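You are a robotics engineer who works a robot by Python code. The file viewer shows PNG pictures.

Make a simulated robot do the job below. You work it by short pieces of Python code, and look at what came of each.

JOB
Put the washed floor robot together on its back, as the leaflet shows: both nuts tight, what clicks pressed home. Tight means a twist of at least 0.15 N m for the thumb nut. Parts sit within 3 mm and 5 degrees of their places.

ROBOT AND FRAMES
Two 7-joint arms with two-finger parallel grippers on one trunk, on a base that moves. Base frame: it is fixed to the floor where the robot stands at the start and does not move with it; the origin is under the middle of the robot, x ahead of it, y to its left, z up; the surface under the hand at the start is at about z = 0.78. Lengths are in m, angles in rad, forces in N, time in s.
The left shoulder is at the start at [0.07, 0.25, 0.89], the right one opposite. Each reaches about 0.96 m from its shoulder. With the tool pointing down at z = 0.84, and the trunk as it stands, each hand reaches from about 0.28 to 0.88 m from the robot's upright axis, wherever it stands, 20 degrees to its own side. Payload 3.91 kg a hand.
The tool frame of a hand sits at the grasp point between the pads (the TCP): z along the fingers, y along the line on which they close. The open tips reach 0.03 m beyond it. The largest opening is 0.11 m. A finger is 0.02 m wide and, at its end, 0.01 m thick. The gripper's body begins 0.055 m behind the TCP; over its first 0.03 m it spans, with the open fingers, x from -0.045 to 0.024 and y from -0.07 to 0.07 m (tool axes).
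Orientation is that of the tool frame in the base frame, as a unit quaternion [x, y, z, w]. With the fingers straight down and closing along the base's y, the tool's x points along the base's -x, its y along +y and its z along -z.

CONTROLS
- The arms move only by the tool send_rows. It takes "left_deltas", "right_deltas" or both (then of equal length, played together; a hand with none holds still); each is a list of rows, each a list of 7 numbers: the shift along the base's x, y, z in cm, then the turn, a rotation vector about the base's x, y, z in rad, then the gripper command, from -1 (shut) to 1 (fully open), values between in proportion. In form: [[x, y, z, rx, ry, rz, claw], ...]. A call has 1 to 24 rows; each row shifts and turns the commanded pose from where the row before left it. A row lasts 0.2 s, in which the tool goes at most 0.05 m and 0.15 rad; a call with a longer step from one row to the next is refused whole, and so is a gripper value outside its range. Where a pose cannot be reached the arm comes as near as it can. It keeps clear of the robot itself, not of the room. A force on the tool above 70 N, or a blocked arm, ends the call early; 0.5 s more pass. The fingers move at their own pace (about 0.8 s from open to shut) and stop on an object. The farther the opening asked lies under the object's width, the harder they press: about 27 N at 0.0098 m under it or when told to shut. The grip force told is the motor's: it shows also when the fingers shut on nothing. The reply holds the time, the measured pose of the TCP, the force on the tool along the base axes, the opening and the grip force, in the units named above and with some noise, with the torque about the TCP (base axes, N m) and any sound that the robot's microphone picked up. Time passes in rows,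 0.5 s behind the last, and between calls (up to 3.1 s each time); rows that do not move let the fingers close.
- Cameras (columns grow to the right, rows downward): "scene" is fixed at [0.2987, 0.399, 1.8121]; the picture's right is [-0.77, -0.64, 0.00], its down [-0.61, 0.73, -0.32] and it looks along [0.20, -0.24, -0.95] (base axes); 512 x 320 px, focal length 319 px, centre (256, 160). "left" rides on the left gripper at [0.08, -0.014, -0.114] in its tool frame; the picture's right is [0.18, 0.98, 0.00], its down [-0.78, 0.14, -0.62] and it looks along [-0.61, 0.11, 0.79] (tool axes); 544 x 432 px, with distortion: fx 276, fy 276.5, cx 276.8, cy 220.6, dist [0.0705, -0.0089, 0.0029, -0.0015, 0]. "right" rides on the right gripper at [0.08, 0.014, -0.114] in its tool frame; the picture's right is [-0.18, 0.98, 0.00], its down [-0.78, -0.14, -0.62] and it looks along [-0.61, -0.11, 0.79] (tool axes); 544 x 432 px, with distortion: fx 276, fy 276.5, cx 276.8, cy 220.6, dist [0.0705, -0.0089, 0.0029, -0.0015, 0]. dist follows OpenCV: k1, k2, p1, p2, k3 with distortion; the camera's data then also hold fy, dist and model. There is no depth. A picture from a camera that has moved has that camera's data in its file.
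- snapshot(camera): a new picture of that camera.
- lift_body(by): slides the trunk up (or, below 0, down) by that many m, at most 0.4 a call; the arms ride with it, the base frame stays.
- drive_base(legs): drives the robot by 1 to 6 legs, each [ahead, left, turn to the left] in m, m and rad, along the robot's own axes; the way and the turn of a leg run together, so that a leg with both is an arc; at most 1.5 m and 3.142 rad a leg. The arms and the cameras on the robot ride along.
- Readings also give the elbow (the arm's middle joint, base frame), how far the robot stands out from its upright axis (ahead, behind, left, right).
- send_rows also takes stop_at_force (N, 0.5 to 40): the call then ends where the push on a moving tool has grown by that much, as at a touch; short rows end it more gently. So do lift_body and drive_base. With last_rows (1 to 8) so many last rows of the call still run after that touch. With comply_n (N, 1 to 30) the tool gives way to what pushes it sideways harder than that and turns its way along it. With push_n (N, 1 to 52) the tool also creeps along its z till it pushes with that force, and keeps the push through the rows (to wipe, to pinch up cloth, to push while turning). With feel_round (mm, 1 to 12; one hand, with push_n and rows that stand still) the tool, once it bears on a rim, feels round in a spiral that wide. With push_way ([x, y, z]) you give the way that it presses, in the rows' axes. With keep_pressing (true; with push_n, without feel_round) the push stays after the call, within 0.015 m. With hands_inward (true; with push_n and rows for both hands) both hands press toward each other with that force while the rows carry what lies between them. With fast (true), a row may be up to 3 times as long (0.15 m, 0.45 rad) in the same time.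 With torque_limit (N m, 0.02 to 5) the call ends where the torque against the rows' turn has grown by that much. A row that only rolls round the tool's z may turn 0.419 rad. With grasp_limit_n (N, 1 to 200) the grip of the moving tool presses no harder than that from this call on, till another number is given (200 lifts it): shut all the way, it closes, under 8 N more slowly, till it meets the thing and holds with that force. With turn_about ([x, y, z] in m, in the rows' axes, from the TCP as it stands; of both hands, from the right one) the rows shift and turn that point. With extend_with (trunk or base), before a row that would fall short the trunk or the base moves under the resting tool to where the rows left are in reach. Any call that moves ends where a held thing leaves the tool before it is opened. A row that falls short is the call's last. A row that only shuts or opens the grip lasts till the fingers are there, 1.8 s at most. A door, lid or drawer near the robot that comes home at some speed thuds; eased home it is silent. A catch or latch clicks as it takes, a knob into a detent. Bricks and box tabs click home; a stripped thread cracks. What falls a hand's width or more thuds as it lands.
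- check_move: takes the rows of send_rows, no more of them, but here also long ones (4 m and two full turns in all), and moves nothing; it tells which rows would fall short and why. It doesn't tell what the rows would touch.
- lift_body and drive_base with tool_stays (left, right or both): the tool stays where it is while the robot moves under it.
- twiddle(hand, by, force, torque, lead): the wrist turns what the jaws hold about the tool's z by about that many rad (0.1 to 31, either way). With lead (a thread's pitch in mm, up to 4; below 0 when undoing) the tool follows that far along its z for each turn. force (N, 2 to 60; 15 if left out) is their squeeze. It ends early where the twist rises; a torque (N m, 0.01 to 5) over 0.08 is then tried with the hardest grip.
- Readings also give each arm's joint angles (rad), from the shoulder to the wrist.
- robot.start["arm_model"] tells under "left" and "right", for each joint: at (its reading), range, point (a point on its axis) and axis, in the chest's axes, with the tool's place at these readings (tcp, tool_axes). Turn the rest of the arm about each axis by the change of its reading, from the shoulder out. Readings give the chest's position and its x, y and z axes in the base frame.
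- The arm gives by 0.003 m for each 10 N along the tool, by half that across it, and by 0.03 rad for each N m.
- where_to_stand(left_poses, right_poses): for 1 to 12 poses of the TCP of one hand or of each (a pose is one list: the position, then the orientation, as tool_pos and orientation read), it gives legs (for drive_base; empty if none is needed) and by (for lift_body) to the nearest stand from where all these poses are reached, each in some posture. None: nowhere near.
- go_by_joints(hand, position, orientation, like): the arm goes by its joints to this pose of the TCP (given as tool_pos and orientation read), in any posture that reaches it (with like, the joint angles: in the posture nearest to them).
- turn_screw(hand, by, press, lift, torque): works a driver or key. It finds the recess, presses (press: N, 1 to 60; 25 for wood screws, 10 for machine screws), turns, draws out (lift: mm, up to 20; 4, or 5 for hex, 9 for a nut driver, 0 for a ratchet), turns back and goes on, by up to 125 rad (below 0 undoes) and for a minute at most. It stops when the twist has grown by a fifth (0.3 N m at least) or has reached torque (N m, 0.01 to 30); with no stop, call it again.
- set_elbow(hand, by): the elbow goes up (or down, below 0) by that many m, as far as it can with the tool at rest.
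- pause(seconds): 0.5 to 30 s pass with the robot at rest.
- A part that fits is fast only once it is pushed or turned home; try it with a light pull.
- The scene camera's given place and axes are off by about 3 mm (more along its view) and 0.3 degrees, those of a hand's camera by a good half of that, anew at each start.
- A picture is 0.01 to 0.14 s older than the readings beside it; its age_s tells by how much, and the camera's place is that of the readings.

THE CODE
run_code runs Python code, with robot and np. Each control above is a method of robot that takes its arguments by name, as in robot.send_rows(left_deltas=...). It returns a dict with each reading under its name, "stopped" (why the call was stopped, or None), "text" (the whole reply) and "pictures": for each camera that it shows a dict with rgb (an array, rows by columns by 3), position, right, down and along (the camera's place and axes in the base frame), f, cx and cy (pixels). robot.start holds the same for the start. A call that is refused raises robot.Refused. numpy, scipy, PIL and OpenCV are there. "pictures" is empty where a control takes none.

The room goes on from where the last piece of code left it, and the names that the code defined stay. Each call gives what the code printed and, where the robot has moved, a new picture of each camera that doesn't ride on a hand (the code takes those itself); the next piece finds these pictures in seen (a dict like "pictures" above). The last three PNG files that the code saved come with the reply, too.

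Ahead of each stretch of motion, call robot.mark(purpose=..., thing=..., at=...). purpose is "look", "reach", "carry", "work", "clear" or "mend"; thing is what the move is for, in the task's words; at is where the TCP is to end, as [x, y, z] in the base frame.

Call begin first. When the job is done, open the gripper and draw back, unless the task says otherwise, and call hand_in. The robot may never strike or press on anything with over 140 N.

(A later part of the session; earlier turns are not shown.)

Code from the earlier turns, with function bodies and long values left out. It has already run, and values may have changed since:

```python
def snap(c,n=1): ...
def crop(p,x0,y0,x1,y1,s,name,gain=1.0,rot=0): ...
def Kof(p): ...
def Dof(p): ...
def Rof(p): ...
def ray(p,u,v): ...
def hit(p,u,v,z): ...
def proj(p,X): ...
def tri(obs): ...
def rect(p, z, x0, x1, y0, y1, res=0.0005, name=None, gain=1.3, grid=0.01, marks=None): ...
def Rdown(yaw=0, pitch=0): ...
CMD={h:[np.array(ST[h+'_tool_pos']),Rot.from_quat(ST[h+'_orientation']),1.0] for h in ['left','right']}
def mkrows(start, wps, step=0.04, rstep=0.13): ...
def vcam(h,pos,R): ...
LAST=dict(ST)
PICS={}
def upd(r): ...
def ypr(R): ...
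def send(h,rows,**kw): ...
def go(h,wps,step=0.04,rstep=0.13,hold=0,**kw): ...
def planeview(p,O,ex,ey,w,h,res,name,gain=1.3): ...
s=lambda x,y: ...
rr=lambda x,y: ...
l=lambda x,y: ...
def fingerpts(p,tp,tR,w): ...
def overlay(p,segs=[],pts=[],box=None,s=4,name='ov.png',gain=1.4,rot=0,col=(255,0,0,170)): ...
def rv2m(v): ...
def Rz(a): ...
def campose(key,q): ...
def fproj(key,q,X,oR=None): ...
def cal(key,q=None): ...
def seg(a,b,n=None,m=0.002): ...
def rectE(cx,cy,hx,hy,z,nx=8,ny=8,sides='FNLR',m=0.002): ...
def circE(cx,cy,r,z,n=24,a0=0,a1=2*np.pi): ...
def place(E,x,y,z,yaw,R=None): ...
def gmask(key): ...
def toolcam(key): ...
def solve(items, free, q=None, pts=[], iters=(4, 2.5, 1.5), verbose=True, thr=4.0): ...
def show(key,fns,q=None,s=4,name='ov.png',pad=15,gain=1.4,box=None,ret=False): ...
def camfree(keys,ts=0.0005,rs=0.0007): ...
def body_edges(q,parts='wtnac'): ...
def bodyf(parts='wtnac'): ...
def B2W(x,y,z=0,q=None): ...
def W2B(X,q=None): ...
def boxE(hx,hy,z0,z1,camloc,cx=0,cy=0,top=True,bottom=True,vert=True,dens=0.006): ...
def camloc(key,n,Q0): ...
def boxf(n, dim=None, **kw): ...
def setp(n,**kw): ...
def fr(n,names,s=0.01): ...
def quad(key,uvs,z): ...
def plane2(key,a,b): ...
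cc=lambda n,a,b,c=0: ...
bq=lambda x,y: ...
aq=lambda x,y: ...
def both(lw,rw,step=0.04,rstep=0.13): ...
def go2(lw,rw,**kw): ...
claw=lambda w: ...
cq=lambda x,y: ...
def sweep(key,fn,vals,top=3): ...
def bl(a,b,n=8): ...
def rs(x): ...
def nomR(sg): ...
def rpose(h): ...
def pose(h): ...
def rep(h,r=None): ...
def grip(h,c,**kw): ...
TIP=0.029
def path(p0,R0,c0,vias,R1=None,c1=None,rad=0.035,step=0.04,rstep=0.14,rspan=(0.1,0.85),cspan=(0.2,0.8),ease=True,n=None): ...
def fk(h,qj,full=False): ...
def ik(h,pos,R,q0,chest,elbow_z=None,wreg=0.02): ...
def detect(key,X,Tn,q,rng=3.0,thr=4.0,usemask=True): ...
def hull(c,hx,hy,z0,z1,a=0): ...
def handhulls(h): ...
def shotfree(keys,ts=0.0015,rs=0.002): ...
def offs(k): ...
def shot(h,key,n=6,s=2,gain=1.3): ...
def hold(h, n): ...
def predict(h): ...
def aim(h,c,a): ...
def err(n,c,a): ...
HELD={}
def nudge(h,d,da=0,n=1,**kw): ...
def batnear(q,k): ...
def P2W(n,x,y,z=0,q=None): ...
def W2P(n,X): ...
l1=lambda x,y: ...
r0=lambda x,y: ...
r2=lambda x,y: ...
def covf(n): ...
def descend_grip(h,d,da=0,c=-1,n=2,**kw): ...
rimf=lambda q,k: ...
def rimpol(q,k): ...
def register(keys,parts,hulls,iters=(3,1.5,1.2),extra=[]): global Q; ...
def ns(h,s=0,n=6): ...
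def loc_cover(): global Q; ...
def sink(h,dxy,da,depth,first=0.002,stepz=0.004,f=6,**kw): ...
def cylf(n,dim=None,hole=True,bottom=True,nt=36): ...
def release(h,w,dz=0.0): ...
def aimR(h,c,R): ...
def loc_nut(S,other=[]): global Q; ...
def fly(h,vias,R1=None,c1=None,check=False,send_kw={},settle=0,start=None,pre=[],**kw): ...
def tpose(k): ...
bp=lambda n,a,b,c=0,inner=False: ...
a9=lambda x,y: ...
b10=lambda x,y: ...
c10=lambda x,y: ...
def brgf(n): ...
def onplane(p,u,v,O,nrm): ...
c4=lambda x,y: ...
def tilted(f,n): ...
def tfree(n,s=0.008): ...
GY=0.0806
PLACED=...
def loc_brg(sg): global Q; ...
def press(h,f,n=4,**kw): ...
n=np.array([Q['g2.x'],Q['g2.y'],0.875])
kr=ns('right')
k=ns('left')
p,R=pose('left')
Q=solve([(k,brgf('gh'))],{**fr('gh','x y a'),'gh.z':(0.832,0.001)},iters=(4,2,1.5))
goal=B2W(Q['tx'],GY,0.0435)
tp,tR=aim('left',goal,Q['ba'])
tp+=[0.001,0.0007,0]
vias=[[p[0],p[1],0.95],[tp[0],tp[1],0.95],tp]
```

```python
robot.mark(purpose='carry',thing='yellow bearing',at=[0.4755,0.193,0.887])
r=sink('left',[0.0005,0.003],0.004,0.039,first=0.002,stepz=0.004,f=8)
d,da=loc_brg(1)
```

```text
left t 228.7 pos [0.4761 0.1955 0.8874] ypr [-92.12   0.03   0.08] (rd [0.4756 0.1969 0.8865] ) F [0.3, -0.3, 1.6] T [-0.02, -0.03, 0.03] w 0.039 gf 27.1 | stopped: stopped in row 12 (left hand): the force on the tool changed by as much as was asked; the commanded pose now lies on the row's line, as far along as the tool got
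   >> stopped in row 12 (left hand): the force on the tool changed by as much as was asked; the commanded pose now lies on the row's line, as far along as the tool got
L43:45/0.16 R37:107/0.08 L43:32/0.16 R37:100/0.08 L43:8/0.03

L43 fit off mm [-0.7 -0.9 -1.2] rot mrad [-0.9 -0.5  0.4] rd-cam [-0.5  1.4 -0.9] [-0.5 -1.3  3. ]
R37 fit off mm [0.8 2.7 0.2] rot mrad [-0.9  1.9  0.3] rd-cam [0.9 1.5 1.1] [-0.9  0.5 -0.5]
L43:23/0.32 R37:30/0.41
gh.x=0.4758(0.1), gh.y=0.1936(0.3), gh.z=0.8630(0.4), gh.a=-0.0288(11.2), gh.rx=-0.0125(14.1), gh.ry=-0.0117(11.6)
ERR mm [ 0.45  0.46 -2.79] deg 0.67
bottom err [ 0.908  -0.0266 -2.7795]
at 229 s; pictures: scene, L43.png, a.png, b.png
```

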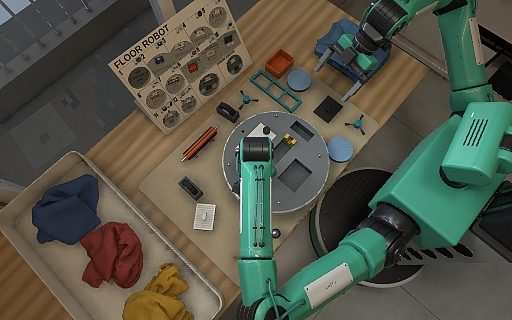

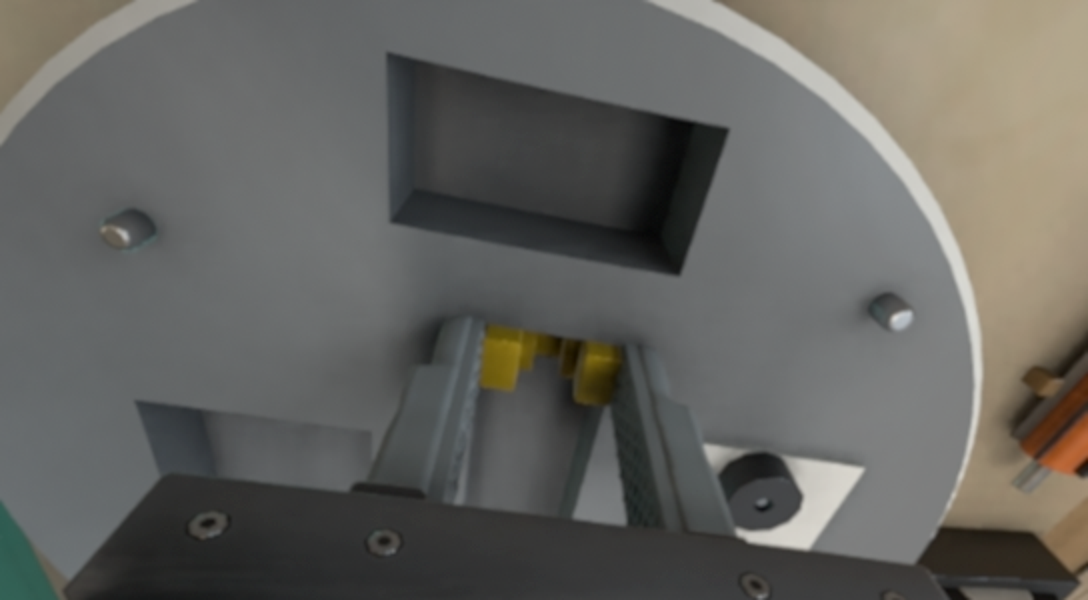

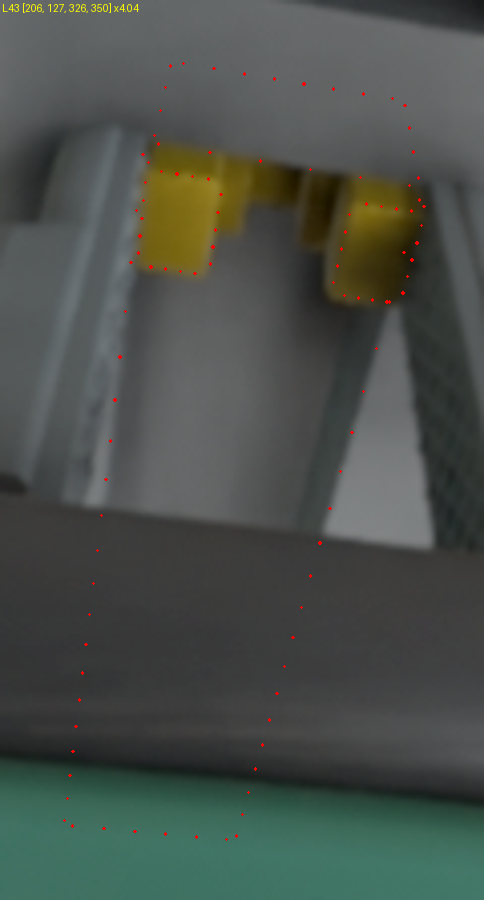

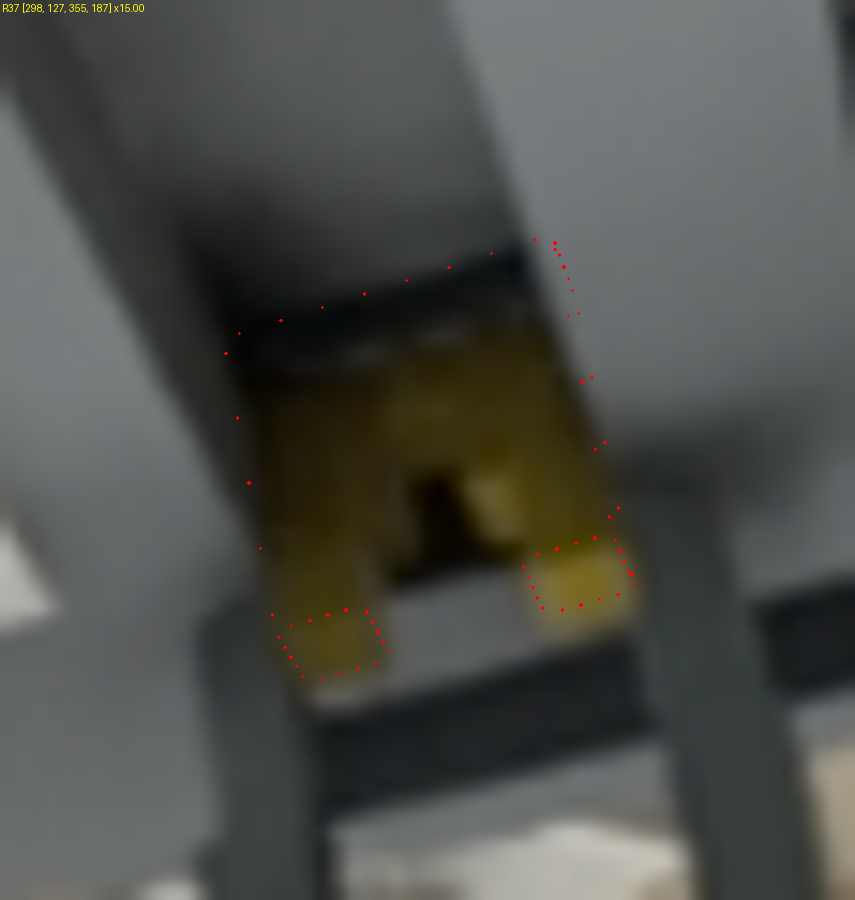

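```python
crop(PICS['L5'],420,0,544,150,7,'a.png',1.3)
crop(PICS['L32'],355,105,544,260,6,'b.png',1.3)
crop(PICS['R2'],190,150,260,205,14,'c.png',1.6)
```

```text
at 229 s; pictures: a.png, b.png, c.png
```

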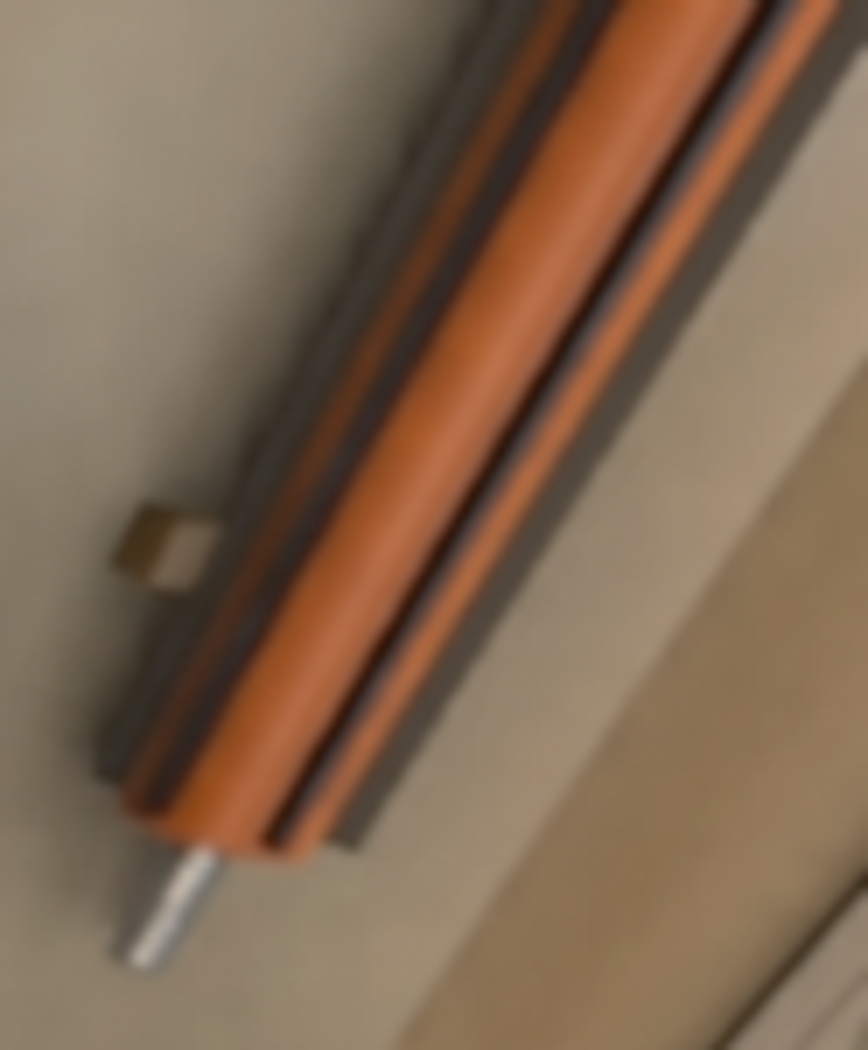

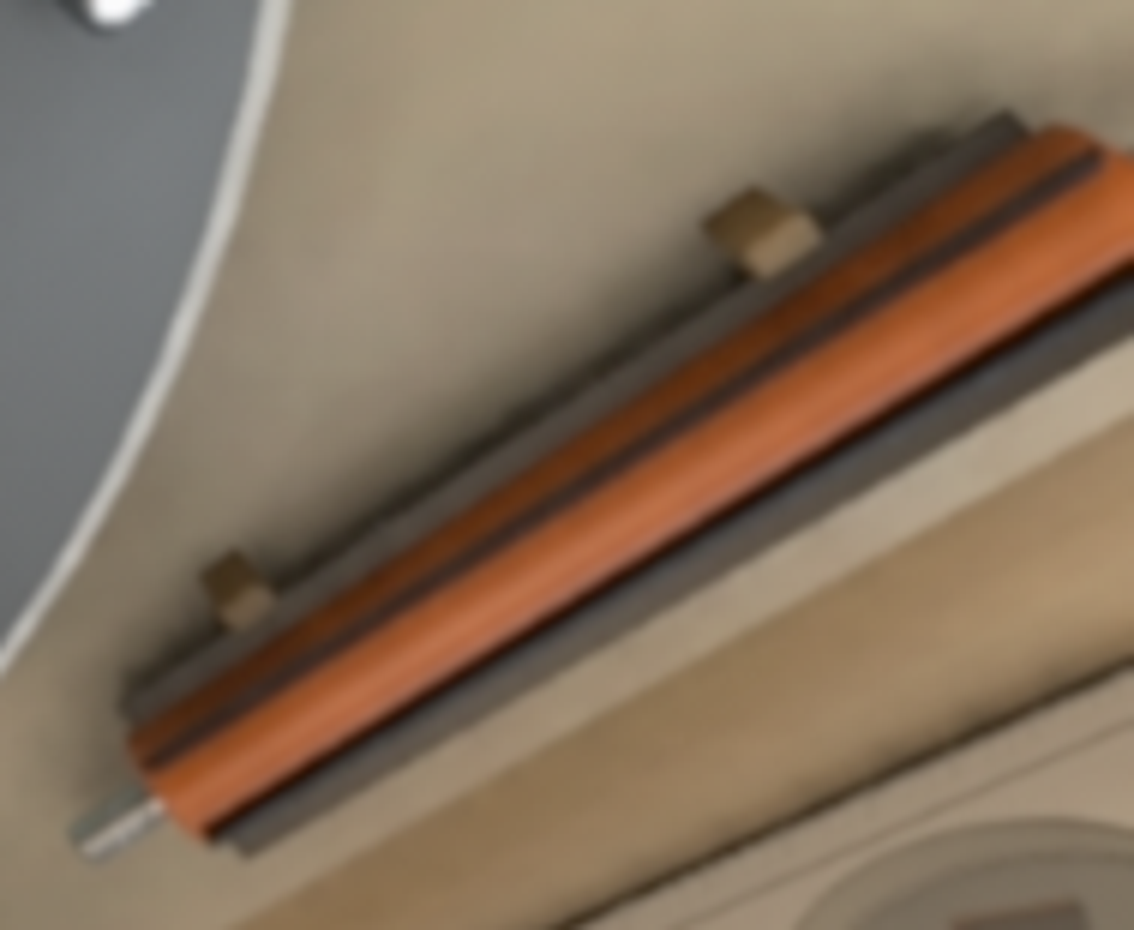

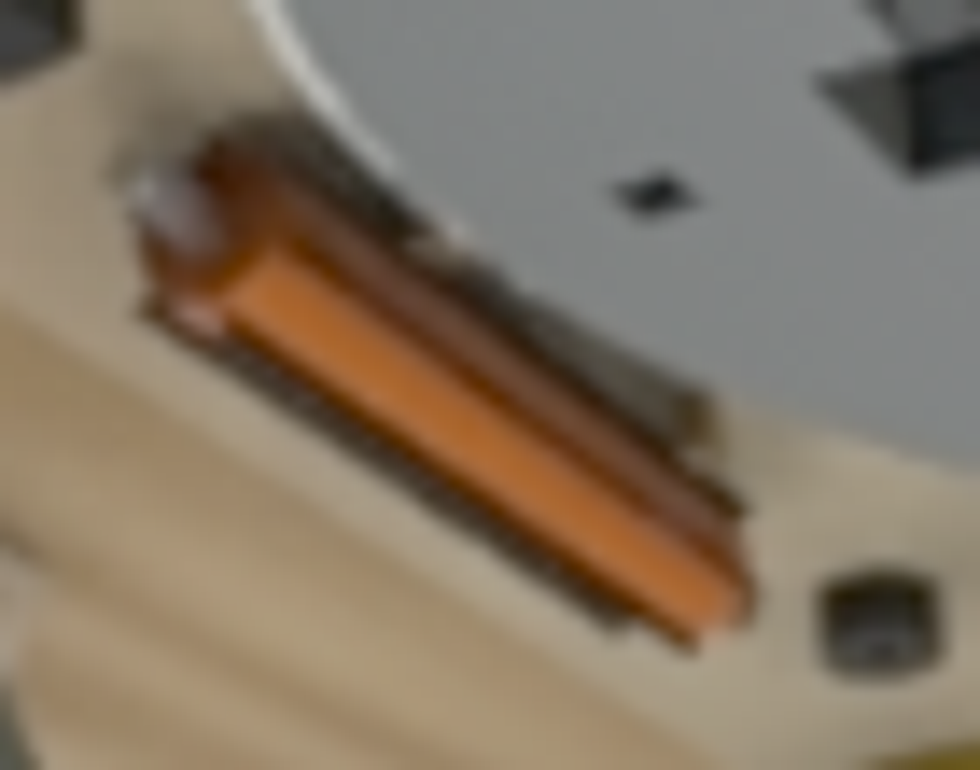

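```python
ER,e_=tri([(cal('L5'),420+140/7,962/7),(cal('L32'),355+82/6,105+848/6),(cal('R2'),190+152/14,150+190/14),(cal('S1'),*cq(619,112)),(cal('R0'),544-632/3,270-144/3)]);print(ER,e_)
EL,e_=tri([(cal('S1'),*cq(361,357)),(cal('L0b'),*aq(637,104)),(cal('L1'),1030/2,509/2)]);print(EL,e_,np.linalg.norm(EL-ER))
c=(ER+EL)/2;setp('ro',x=c[0],y=c[1],z=(ER[2]*2+EL[2])/3,a=np.arctan2(*(EL-ER)[[1,0]])-np.pi/2);setp('rol',r=0.014,hl=0.068,ar=0.0035,al=0.087,fr=0.018);print(Q['ro.a'])
def rollf(n,parts='ace'):
    Q0=dict(Q)
    def f(q,k):
        cl=camloc(k,n,Q0);D=np.hypot(cl[0],cl[2]);th=np.arctan2(cl[0],cl[2]);E=[]
        def sil(r,y0,y1,m):
            o=[]
            for s_ in(-1,1):
                t=th+s_*np.arccos(r/D);o.append(seg([r*np.sin(t),y0,r*np.cos(t)],[r*np.sin(t),y1,r*np.cos(t)],m,0.001))
            return o
        def arc(r,y,t0,t1,m):
            t=np.linspace(t0,t1,m);return [(np.stack([r*np.sin(t),np.full(m,y),r*np.cos(t)],1),np.stack([np.cos(t),0*t,-np.sin(t)],1))]
        for s_ in(-1,1):
            facing=s_*cl[1]>0.068
            if 'a' in parts:
                hid=0 if facing else min(0.012,0.011*abs(s_*0.068-cl[1])/D)
                E+=sil(q['rol.ar'],s_*(q['rol.hl']+0.002+hid),s_*q['rol.al'],5)+arc(q['rol.ar'],s_*q['rol.al'],th-0.7+(np.pi if facing else 0),th+0.7+(np.pi if facing else 0),3)
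            if 'e' in parts: E+=arc(q['rol.r'],s_*q['rol.hl'],th-1.3,th+1.3,12)
        if 'c' in parts: E+=sil(q['rol.r'],-0.066,0.066,14)
        return place(E,q[n+'.x'],q[n+'.y'],q[n+'.z'],q[n+'.a'])
    return f
Q=solve([(k,rollf('ro')) for k in['L5','L32','L33']]+[(k,rollf('ro','ae')) for k in['S1','L0b']],{**fr('ro','x y z a',0.003),**fr('rol','r hl ar al',0.002)},iters=(2,1.5,1.2))
show('L5',[rollf('ro')],s=0,name='a.png');show('L32',[rollf('ro')],s=0,name='b.png');show('S1',[rollf('ro')],s=0,name='c.png');
```

```text
[0.6967 0.1324 0.8135] [array([-0.3, -0.3]), array([0.4, 0.6]), array([-0.3, -0.2]), array([0.2, 0.1]), array([0.4, 0.1])]
[0.7078 0.3043 0.8101] [array([-0., -0.]), array([-0.1, -0.2]), array([0.5, 0.1])] 0.17222027026519238
-0.0641367990273789
L5:37/0.31 L32:44/0.16 L33:37/0.20 S1:50/0.21 L0b:14/0.18
ro.x=0.7024(0.4), ro.y=0.2183(0.1), ro.z=0.8131(0.4), ro.a=-0.0400(1.9), rol.r=0.0137(0.1), rol.hl=0.0678(0.2), rol.ar=0.0024(0.1), rol.al=0.0856(0.5)
at 229 s; pictures: a.png, b.png, c.png
```

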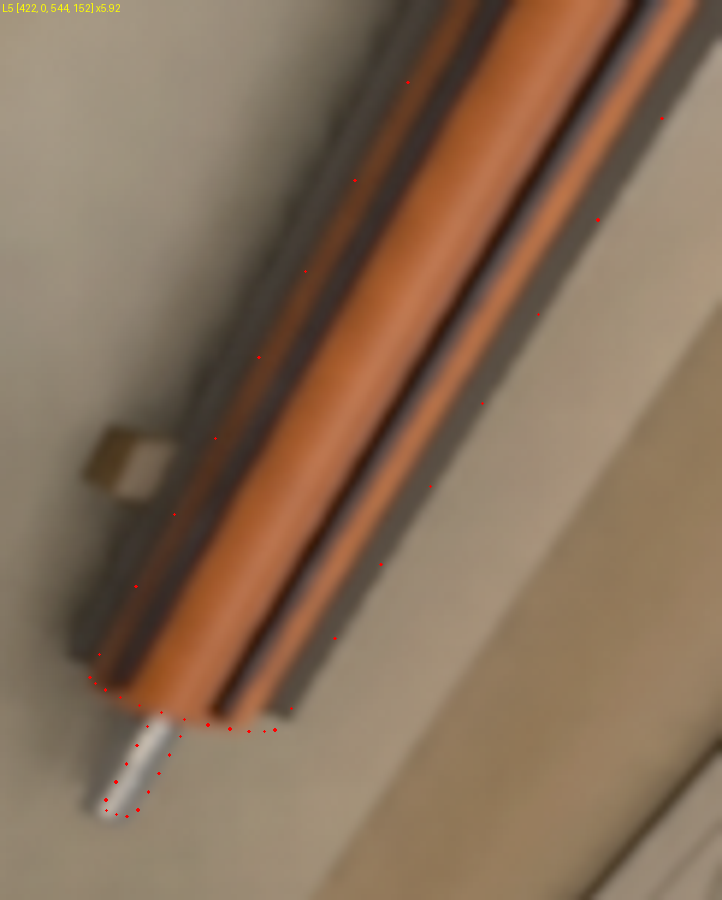

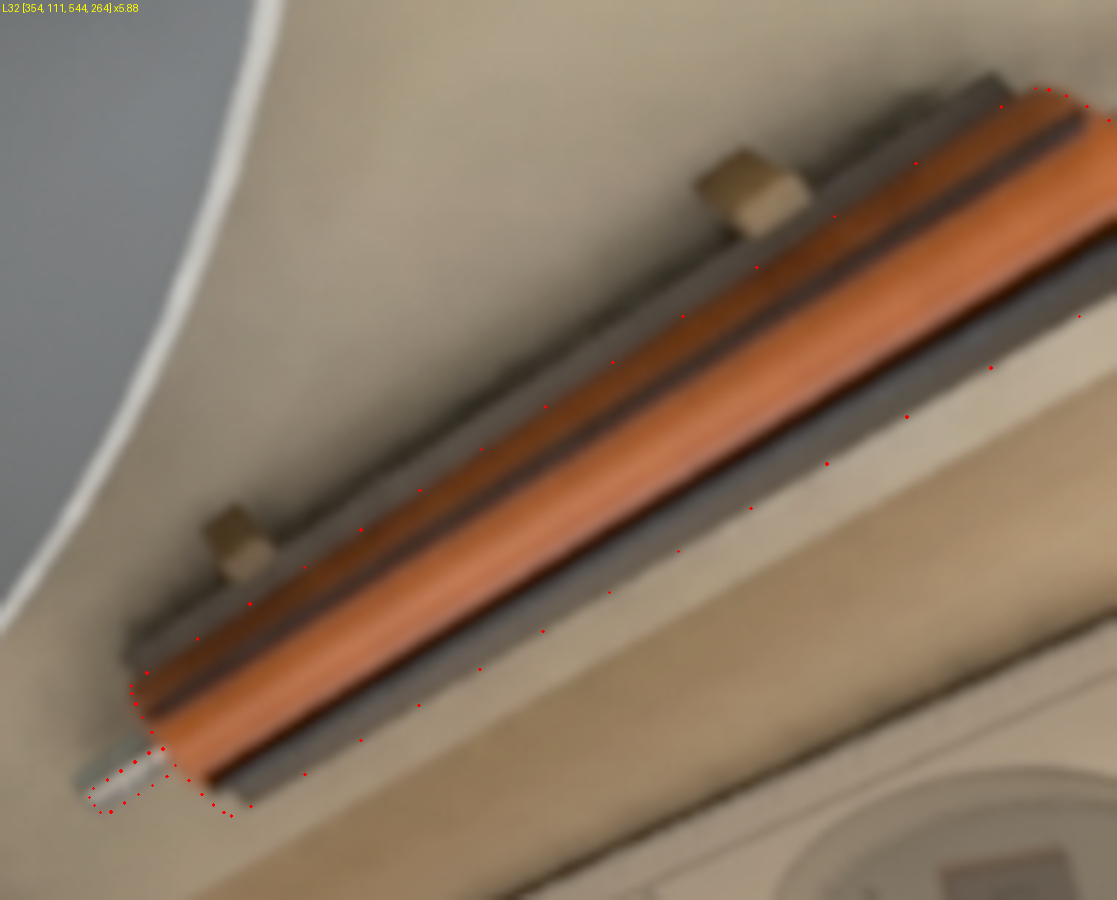

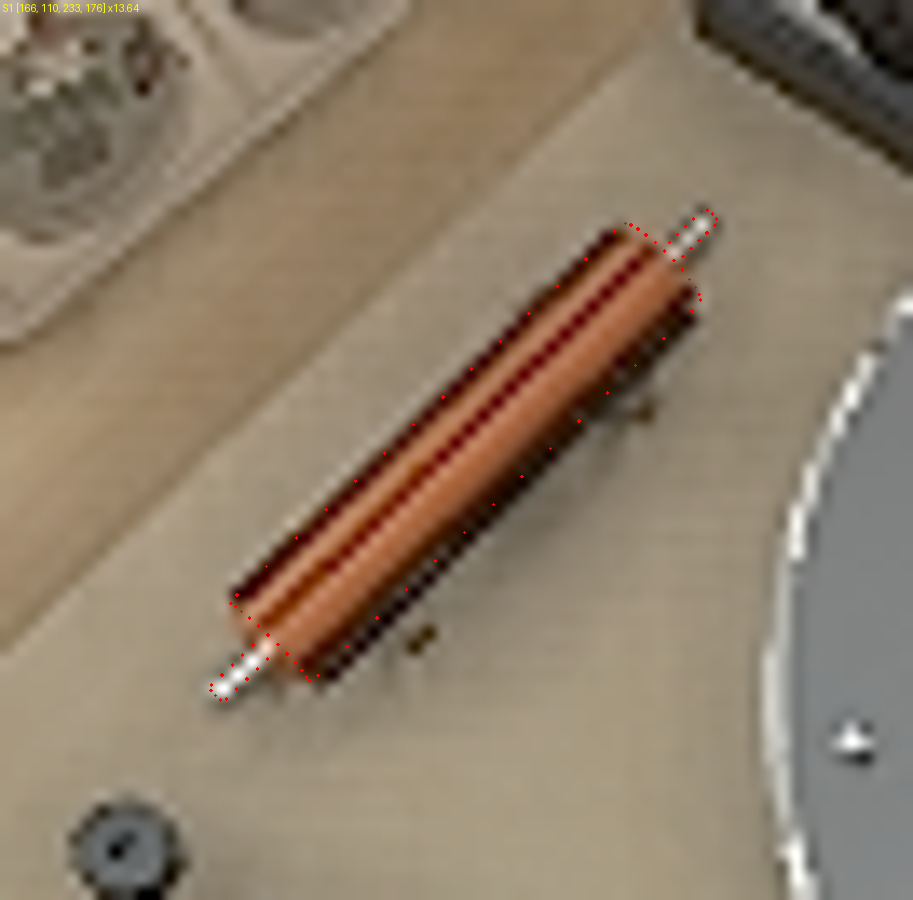

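```python
robot.mark(purpose='clear',thing='yellow bearing',at=[0.4755,0.193,0.93])
p,R=tpose('L43')
r=release('left',0.052)
PLACED.append(hull(B2W(Q['tx'],GY,0.0085),0.0196,0.0078,-0.02,0,Q['ba']))
n=np.array([0.7020,0.2183,0.876])
vias=[[p[0],p[1],0.93],[n[0],n[1],0.93],n]
robot.mark(purpose='reach',thing='roller brush',at=n.tolist())
r=fly('left',vias,Rdown(-np.pi/2-0.045),claw(0.056),settle=1,start=(p,R))
k=ns('left',2);kr=ns('right');crop(PICS[kr],255,85,365,205,8,'a.png',2.0)
crop(PICS[k],200,0,360,260,4,'b.png',1.5)
```

```text
left t 229.2 pos [0.4765 0.196  0.8859] ypr [-92.02  -0.12   0.03] (rd [0.4756 0.1965 0.886 ] ) F [-0.4, -0.8, 0.9] T [0.04, -0.01, 0.01] w 0.052 gf 0.1 | stopped: None
left t 231.6 pos [0.7028 0.2208 0.8779] ypr [-92.62  -0.03  -0.12] (rd [0.7014 0.2208 0.877 ] ) F [0.1, -0.5, 0.4] T [0.01, -0.03, 0.05] w 0.056 gf 0.0 | stopped: None
at 232 s; pictures: scene, L44.png, a.png, b.png
```

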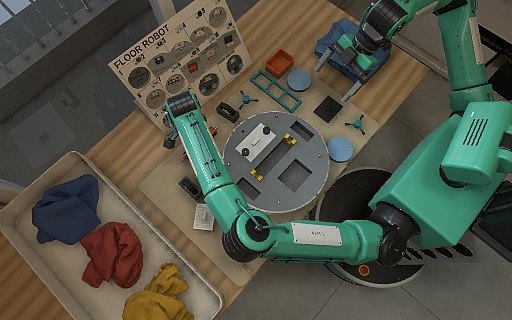

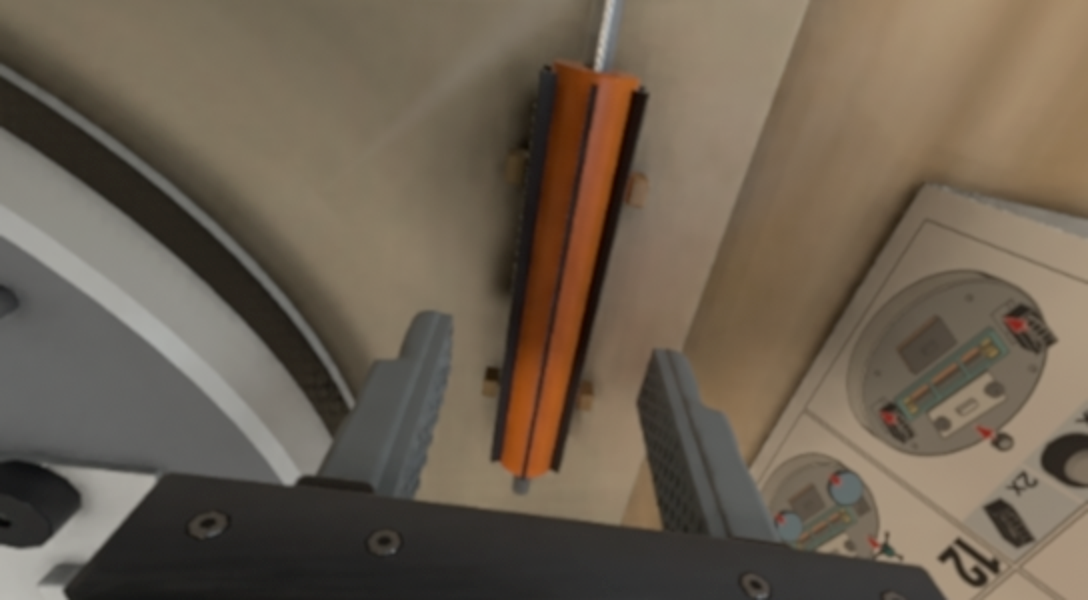

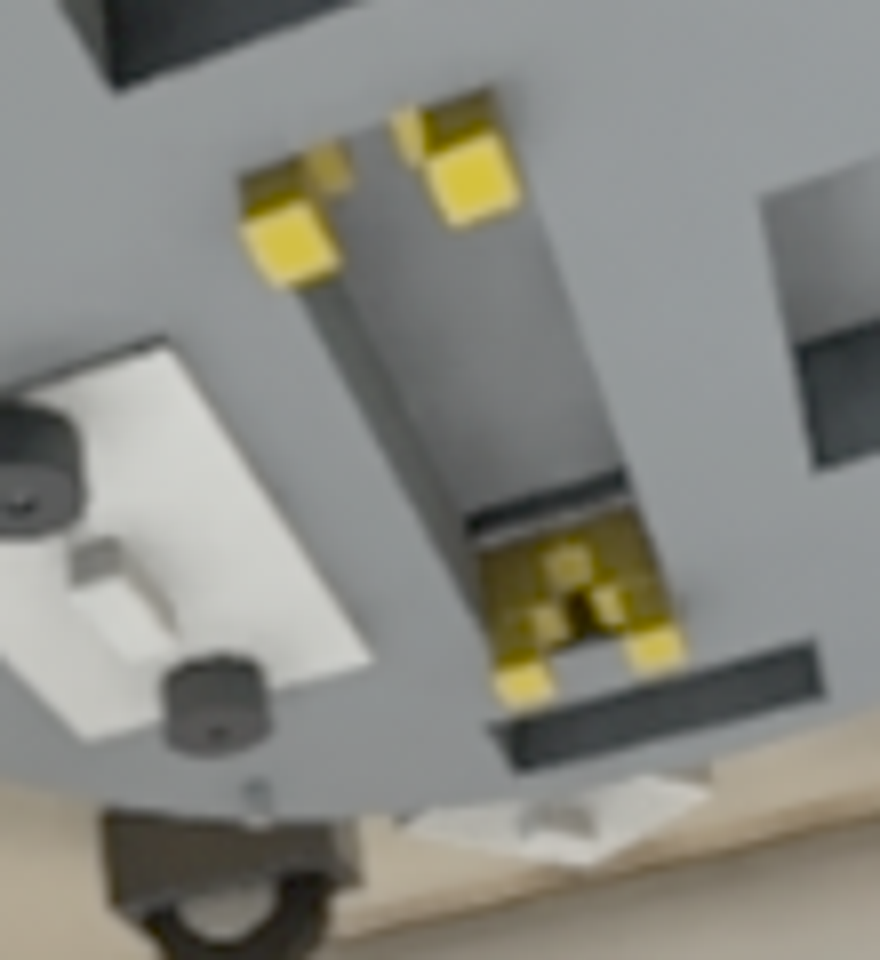

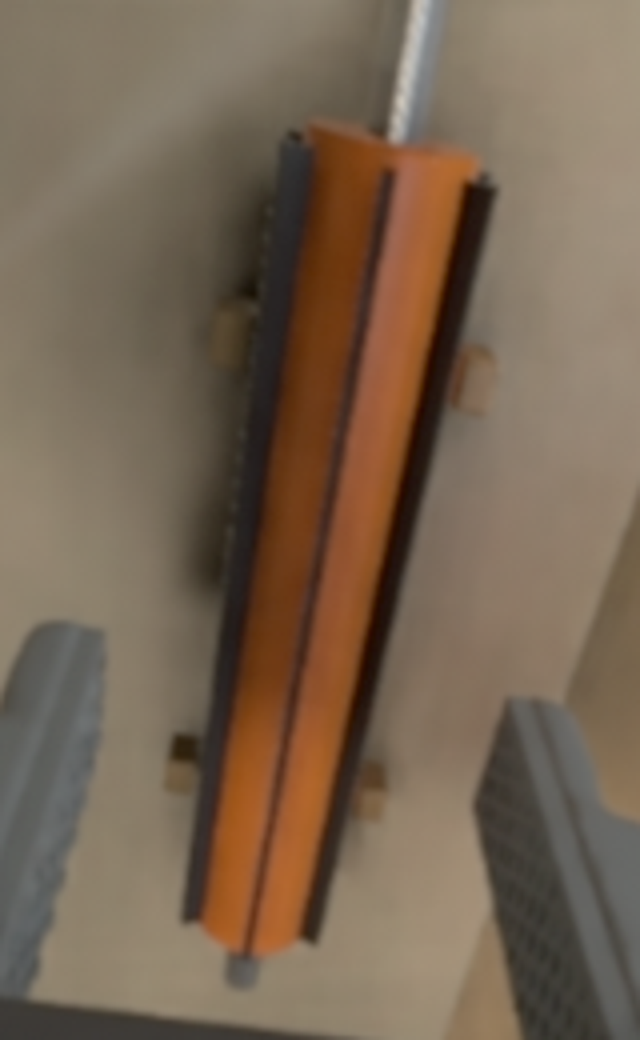

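```python
setp('rol',fr=0.017,fl=0.067,r=0.013,ar=0.003,al=0.086);Q['ro.ph']=0.0
fp=lambda n,ang,sy:(lambda q:P2W(n,q['rol.fr']*np.sin(np.radians(ang)+q[n+'.ph']),sy*q['rol.fl'],q['rol.fr']*np.cos(np.radians(ang)+q[n+'.ph']),q))
ap=lambda n,sy:(lambda q:P2W(n,0,sy*q['rol.al'],0,q))
b4=lambda x,y:(200+x/4,y/4)
pts=[('L44',fp('ro',-60,1),*b4(285,142),1),('L44',fp('ro',60,1),*b4(494,190),1),('L44',fp('ro',-60,-1),*b4(184,918),1),('L44',fp('ro',60,-1),*b4(316,943),1),('L44',fp('ro',0,1),*b4(388,170),1),('L44',fp('ro',0,-1),*b4(248,958),0.5),('L44',ap('ro',-1),*b4(241,975),1),
('L5',fp('ro',60,-1),420+358/7,849/7,1),('L5',fp('ro',-120,-1),420+99/7,773/7,1),('L5',ap('ro',-1),420+138/7,960/7,1),('L32',fp('ro',-120,1),355+1010/6,105+114/6,1),('L32',fp('ro',-120,-1),355+125/6,105+700/6,1),('L32',fp('ro',60,-1),355+250/6,105+855/6,1),('L32',ap('ro',-1),355+82/6,105+848/6,1),
('S1',ap('ro',-1),*cq(619,112),1),('S1',ap('ro',1),*cq(361,357),1),('L1',ap('ro',1),515,254.5,1),('R2',ap('ro',-1),190+152/14,150+190/14,1)]
Q=solve([],{**fr('ro','x y z a',0.005),'ro.ph':(0,0.2),**fr('rol','fr fl al',0.003),**shotfree(['L44'],0.0008,0.001)},pts=pts,iters=(1,));offs('L44')
def finf(n):
    def f(q,k):
        E=[];ph=q[n+'.ph']
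        for ang in(-60,60):
            t=np.radians(ang)+ph;r_=q['rol.fr'];ox=np.sign(ang)*0.0005
            E+=[seg([r_*np.sin(t)+ox,-0.066,r_*np.cos(t)],[r_*np.sin(t)+ox,0.066,r_*np.cos(t)],24)]
        t=np.linspace(-0.8,0.8,10);r_=q['rol.r']
        for s_ in(-1,1): E+=[(np.stack([r_*np.sin(t),np.full(10,s_*q['rol.hl']),r_*np.cos(t)],1),np.stack([np.cos(t),0*t,-np.sin(t)],1))]
        return place(E,q[n+'.x'],q[n+'.y'],q[n+'.z'],q[n+'.a'])
    return f
show('L44',[finf('ro')],s=0,name='a.png');print(tpose('L44')[0])
```

```text
pts [[0.0, 0.1], [-0.1, -0.2], [-0.6, -0.0], [-0.5, -0.2], [0.2, 0.8], [-1.2, -0.6], [-0.4, -0.1], [0.4, -0.4], [0.0, -0.3], [0.5, -0.5], [0.4, -0.4], [-0.5, 1.2], [-0.2, 0.8], [0.5, -0.2], [-0.0, 0.0], [0.0, 0.5], [0.1, -0.5], [-1.4, -1.5]]
ro.x=0.7026(0.6), ro.y=0.2187(0.3), ro.z=0.8104(0.7), ro.a=-0.0433(3.3), ro.ph=-0.0749(36.0), rol.fr=0.0161(0.3), rol.fl=0.0667(0.3), rol.al=0.0868(0.5)
L44 fit off mm [-1.2 -0.9 -0.1] rot mrad [-0.2  0.3 -0.3] rd-cam [-1.4  0.  -0.9] [-1.  -0.6  0.4]
[0.7016 0.2198 0.8779]
at 232 s; pictures: a.png
```

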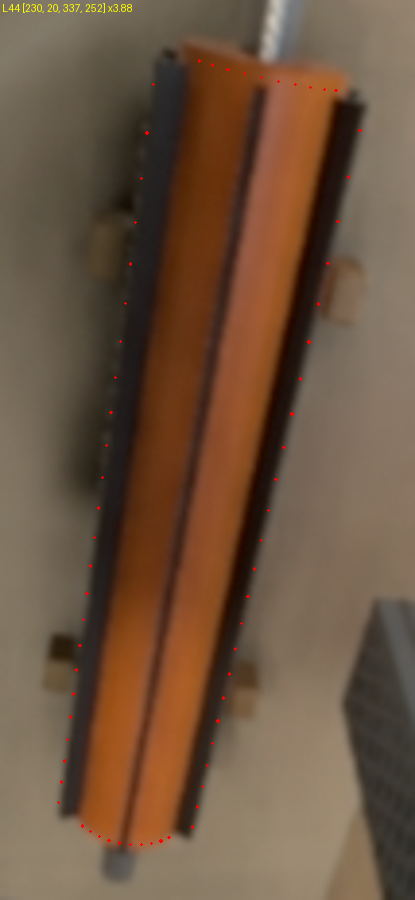

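```python
p,R=tpose('L44')
robot.mark(purpose='reach',thing='roller brush',at=[0.7026,0.2187,0.8418])
r=descend_grip('left',[Q['ro.x']-p[0],Q['ro.y']-p[1],0.8101+0.003+0.0287-p[2]],n=3)
k=ns('left',2);kr=ns('right');crop(PICS[kr],190,150,260,215,14,'a.png',1.6)
```

```text
left t 233.5 pos [0.7035 0.2186 0.84  ] ypr [-92.49   0.11   0.15] (rd [0.7035 0.2182 0.8385] ) F [0.2, -0.7, 0.4] T [-0.06, 0.01, 0.01] w 0.0316 gf 26.9 | stopped: None
at 234 s; pictures: scene, L45.png, a.png
```

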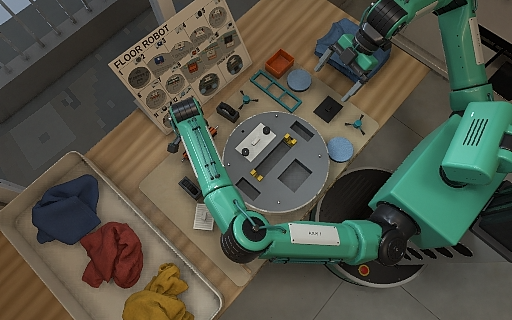

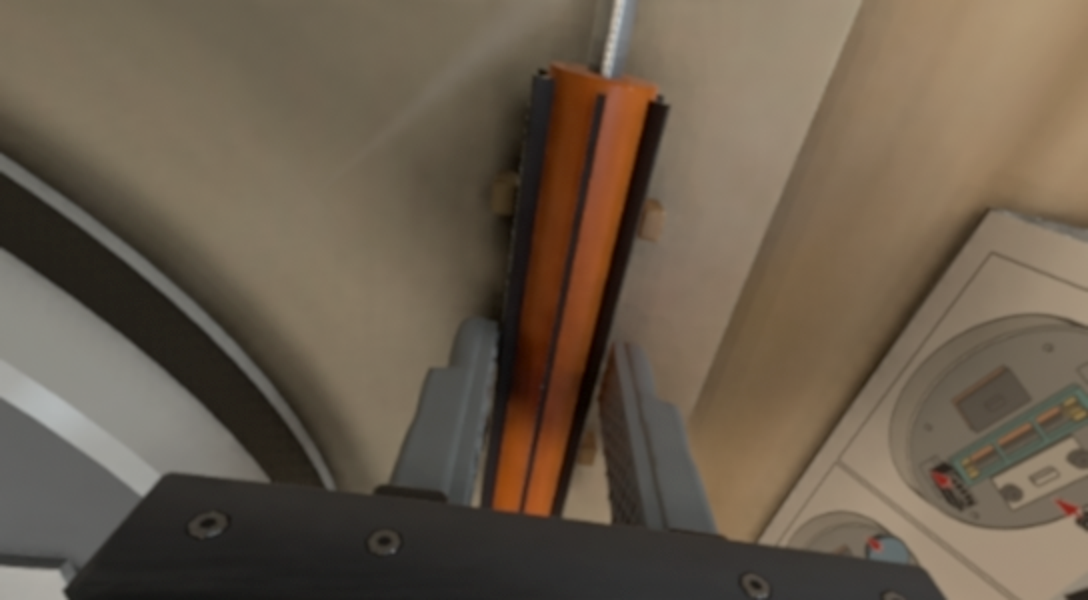

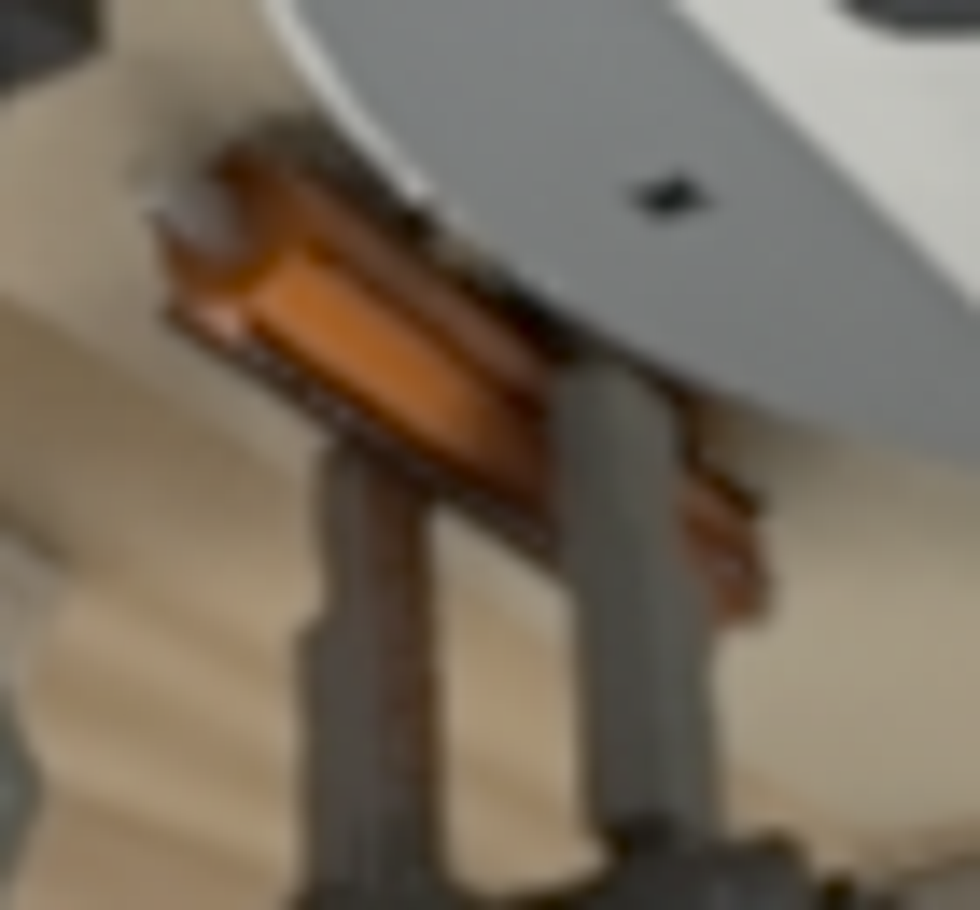

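```python
setp('rh',x=Q['ro.x'],y=Q['ro.y'],z=0.8100,a=Q['ro.a'],ph=Q['ro.ph'])
Q['rol.r']=0.012;Q['rol.hl']=0.069
pts=[(k,fp('rh',-60,1),538/2,78/2,1),(k,fp('rh',60,1),668/2,105/2,1),(k,fp('rh',0,1),602/2,96/2,1)]
Q=solve([(k,finf('rh'))],{**fr('rh','x y a',0.003),'rh.z':(0.8100,0.001),'rh.ph':(Q['ro.ph'],0.05),**fr('rol','r hl',0.001)},pts=pts,iters=(3,2,1.5))
show(k,[finf('rh')],s=0,name='c.png')
p,R=pose('left');hold('left','rh');print(HELD)
goal=B2W(Q['tx'],0,0.027);tp,tR=aim('left',goal,Q['ba'])
vias=[[p[0],p[1],0.94],[tp[0],tp[1],0.94],tp]
robot.mark(purpose='carry',thing='roller brush',at=tp.tolist())
r=fly('left',vias,tR,settle=2,step=0.03)
kl,kr=ns('left',2),ns('right');crop(PICS[kr],255,85,365,205,8,'a.png',2.0)
```

```text
L45:31/0.25
pts [[-1.0, -0.7], [-0.4, 0.4], [0.1, 0.2]]
rh.x=0.7036(0.3), rh.y=0.2196(0.2), rh.a=-0.0418(2.2), rh.z=0.8097(0.7), rh.ph=-0.0660(31.3), rol.r=0.0119(1.0), rol.hl=0.0690(0.2)
{'left': ('rh', array([ 0.001 , -0.0001,  0.0302]), np.float64(1.5724184437988107))}
left t 237.0 pos [0.4719 0.1106 0.9123] ypr [-92.43  -0.09  -0.04] (rd [0.472  0.111  0.9123] ) F [-0.5, -0.6, -0.5] T [0.02, 0.01, -0.02] w 0.0316 gf 27.0 | stopped: None
at 237 s; pictures: scene, c.png, L46.png, a.png
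```

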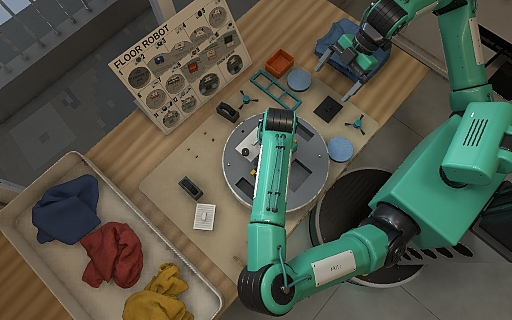

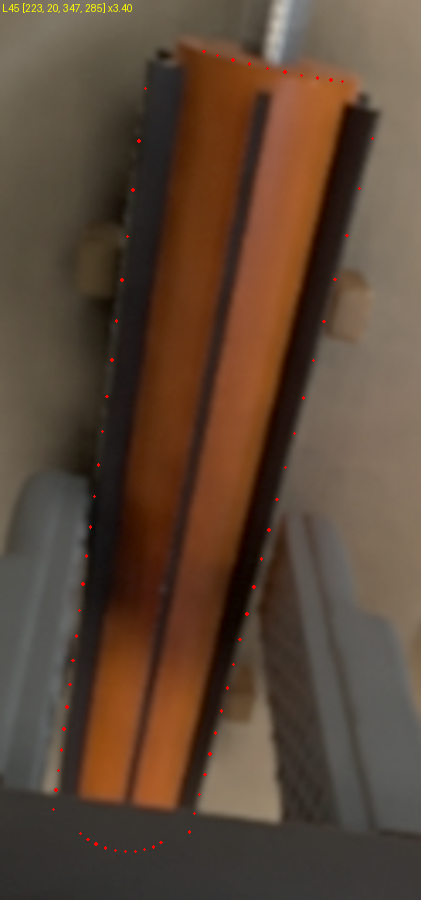

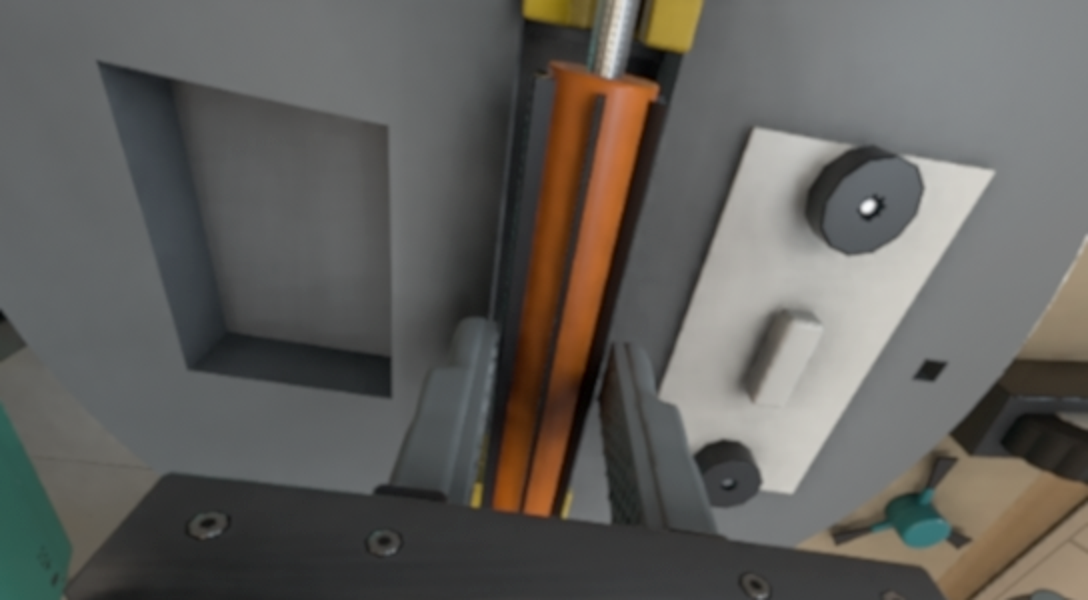

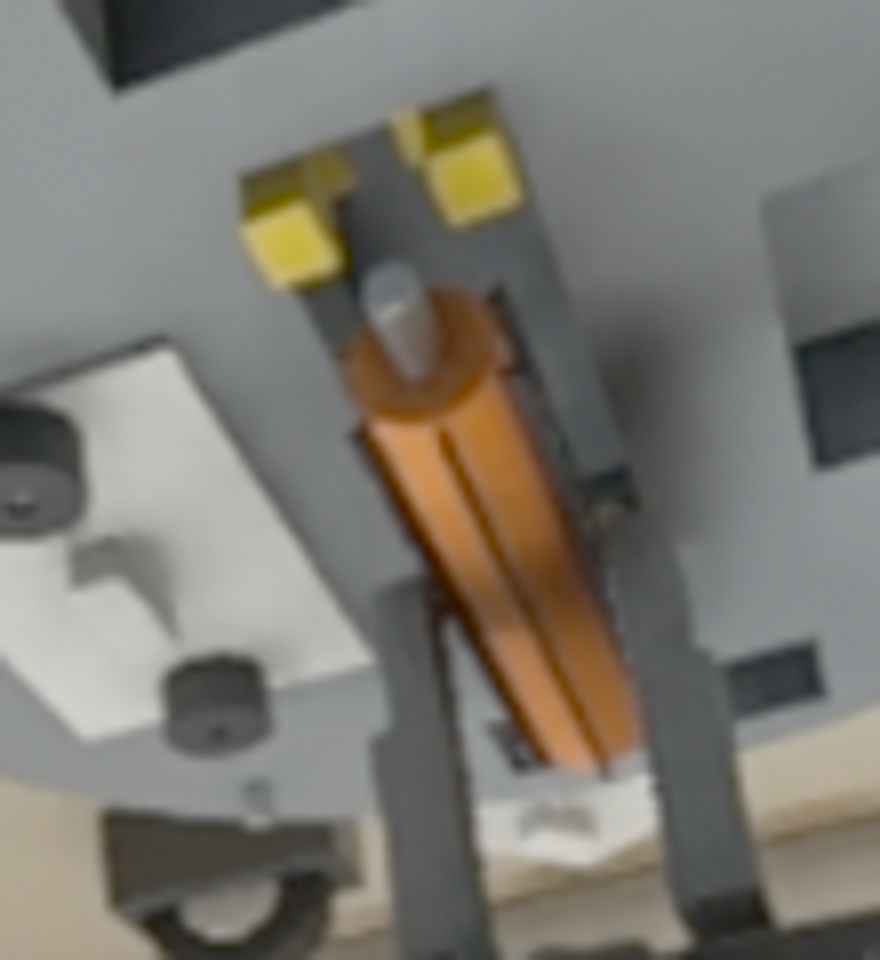

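```python
Q['rol.ar']=0.004
def rol_ends(n):
    def arc(r_,y,t0,t1,m):
        t=np.linspace(t0,t1,m);return [(np.stack([r_*np.sin(t),np.full(m,y),r_*np.cos(t)],1),np.stack([np.cos(t),0*t,-np.sin(t)],1))]
    def f(q,k):
        if k[0]=='R': E=arc(q['rol.r'],-q['rol.hl'],-2.2,2.2,20)+arc(q['rol.ar'],-q['rol.al'],1.4,4.9,8)+arc(q['rol.r'],q['rol.hl'],-0.9,0.9,6)
        else: E=arc(q['rol.r'],q['rol.hl'],-0.7,0.7,10)+[seg([s_*q['rol.ar'],0.072,0],[s_*q['rol.ar'],0.084,0],6,0.0) for s_ in(-1,1)]
        return place(E,q[n+'.x'],q[n+'.y'],q[n+'.z'],q[n+'.a'])
    return f
def loc_roll(kl,kr):
    global Q
    c=predict('left');hb=[hull(c,0.016,0.088,-0.016,0.016,Q['ba'])];hh=handhulls('left')
    register([kl,kr],'wtnc',{kl:hb+PLACED,kr:hb+hh+PLACED},extra=[(kl,covf('c3'),hb+PLACED[1:])])
    c=tpose(kl)[0]+tpose(kl)[1].apply(HELD['left'][1]);setp('rh',x=c[0],y=c[1],z=c[2]);err('rh',B2W(Q['tx'],0,0),Q['ba'])
    Q['rh.rx']=0;Q['rh.ry']=0;f=tilted(rol_ends('rh'),'rh')
    Q=solve([(kl,f),(kr,f)],{**fr('rh','x y a',0.002),'rh.z':(None,0.0007),'rh.rx':(0,0.005),**fr('rol','r hl ar al',0.0005)},iters=(2,1.5,1.5))
    d,da=err('rh',B2W(Q['tx'],0,0),Q['ba'])
    show(kl,[f],s=0,name='a.png');show(kr,[f],s=0,name='b.png');return d,da
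d,da=loc_roll(kl,kr)
```

```text
L46:49/0.16 R40:85/0.08 L46:14/0.50 R40:96/0.07 L46:34/0.08

L46 fit off mm [-0.7 -0.2  0. ] rot mrad [-0.  -0.7  0.5] rd-cam [ 0.1  0.4 -0. ] [ 1.5 -0.7 -0. ]
R40 fit off mm [0.6 2.6 0.2] rot mrad [-1.   1.2  0. ] rd-cam [0.9 1.4 1. ] [ 0.6  1.8 -0.1]
ERR mm [-0.72 -1.24 26.25] deg -0.02
L46:18/0.13 R40:34/0.14
rh.x=0.4714(0.1), rh.y=0.1114(0.4), rh.a=-0.0398(1.8), rh.z=0.8824(0.4), rh.rx=-0.0016(3.9), rol.r=0.0119(0.2), rol.hl=0.0690(0.4), rol.ar=0.0041(0.1), rol.al=0.0865(0.4)
ERR mm [-0.63 -1.14 26.54] deg 0.04
at 237 s; pictures: a.png, b.png
```

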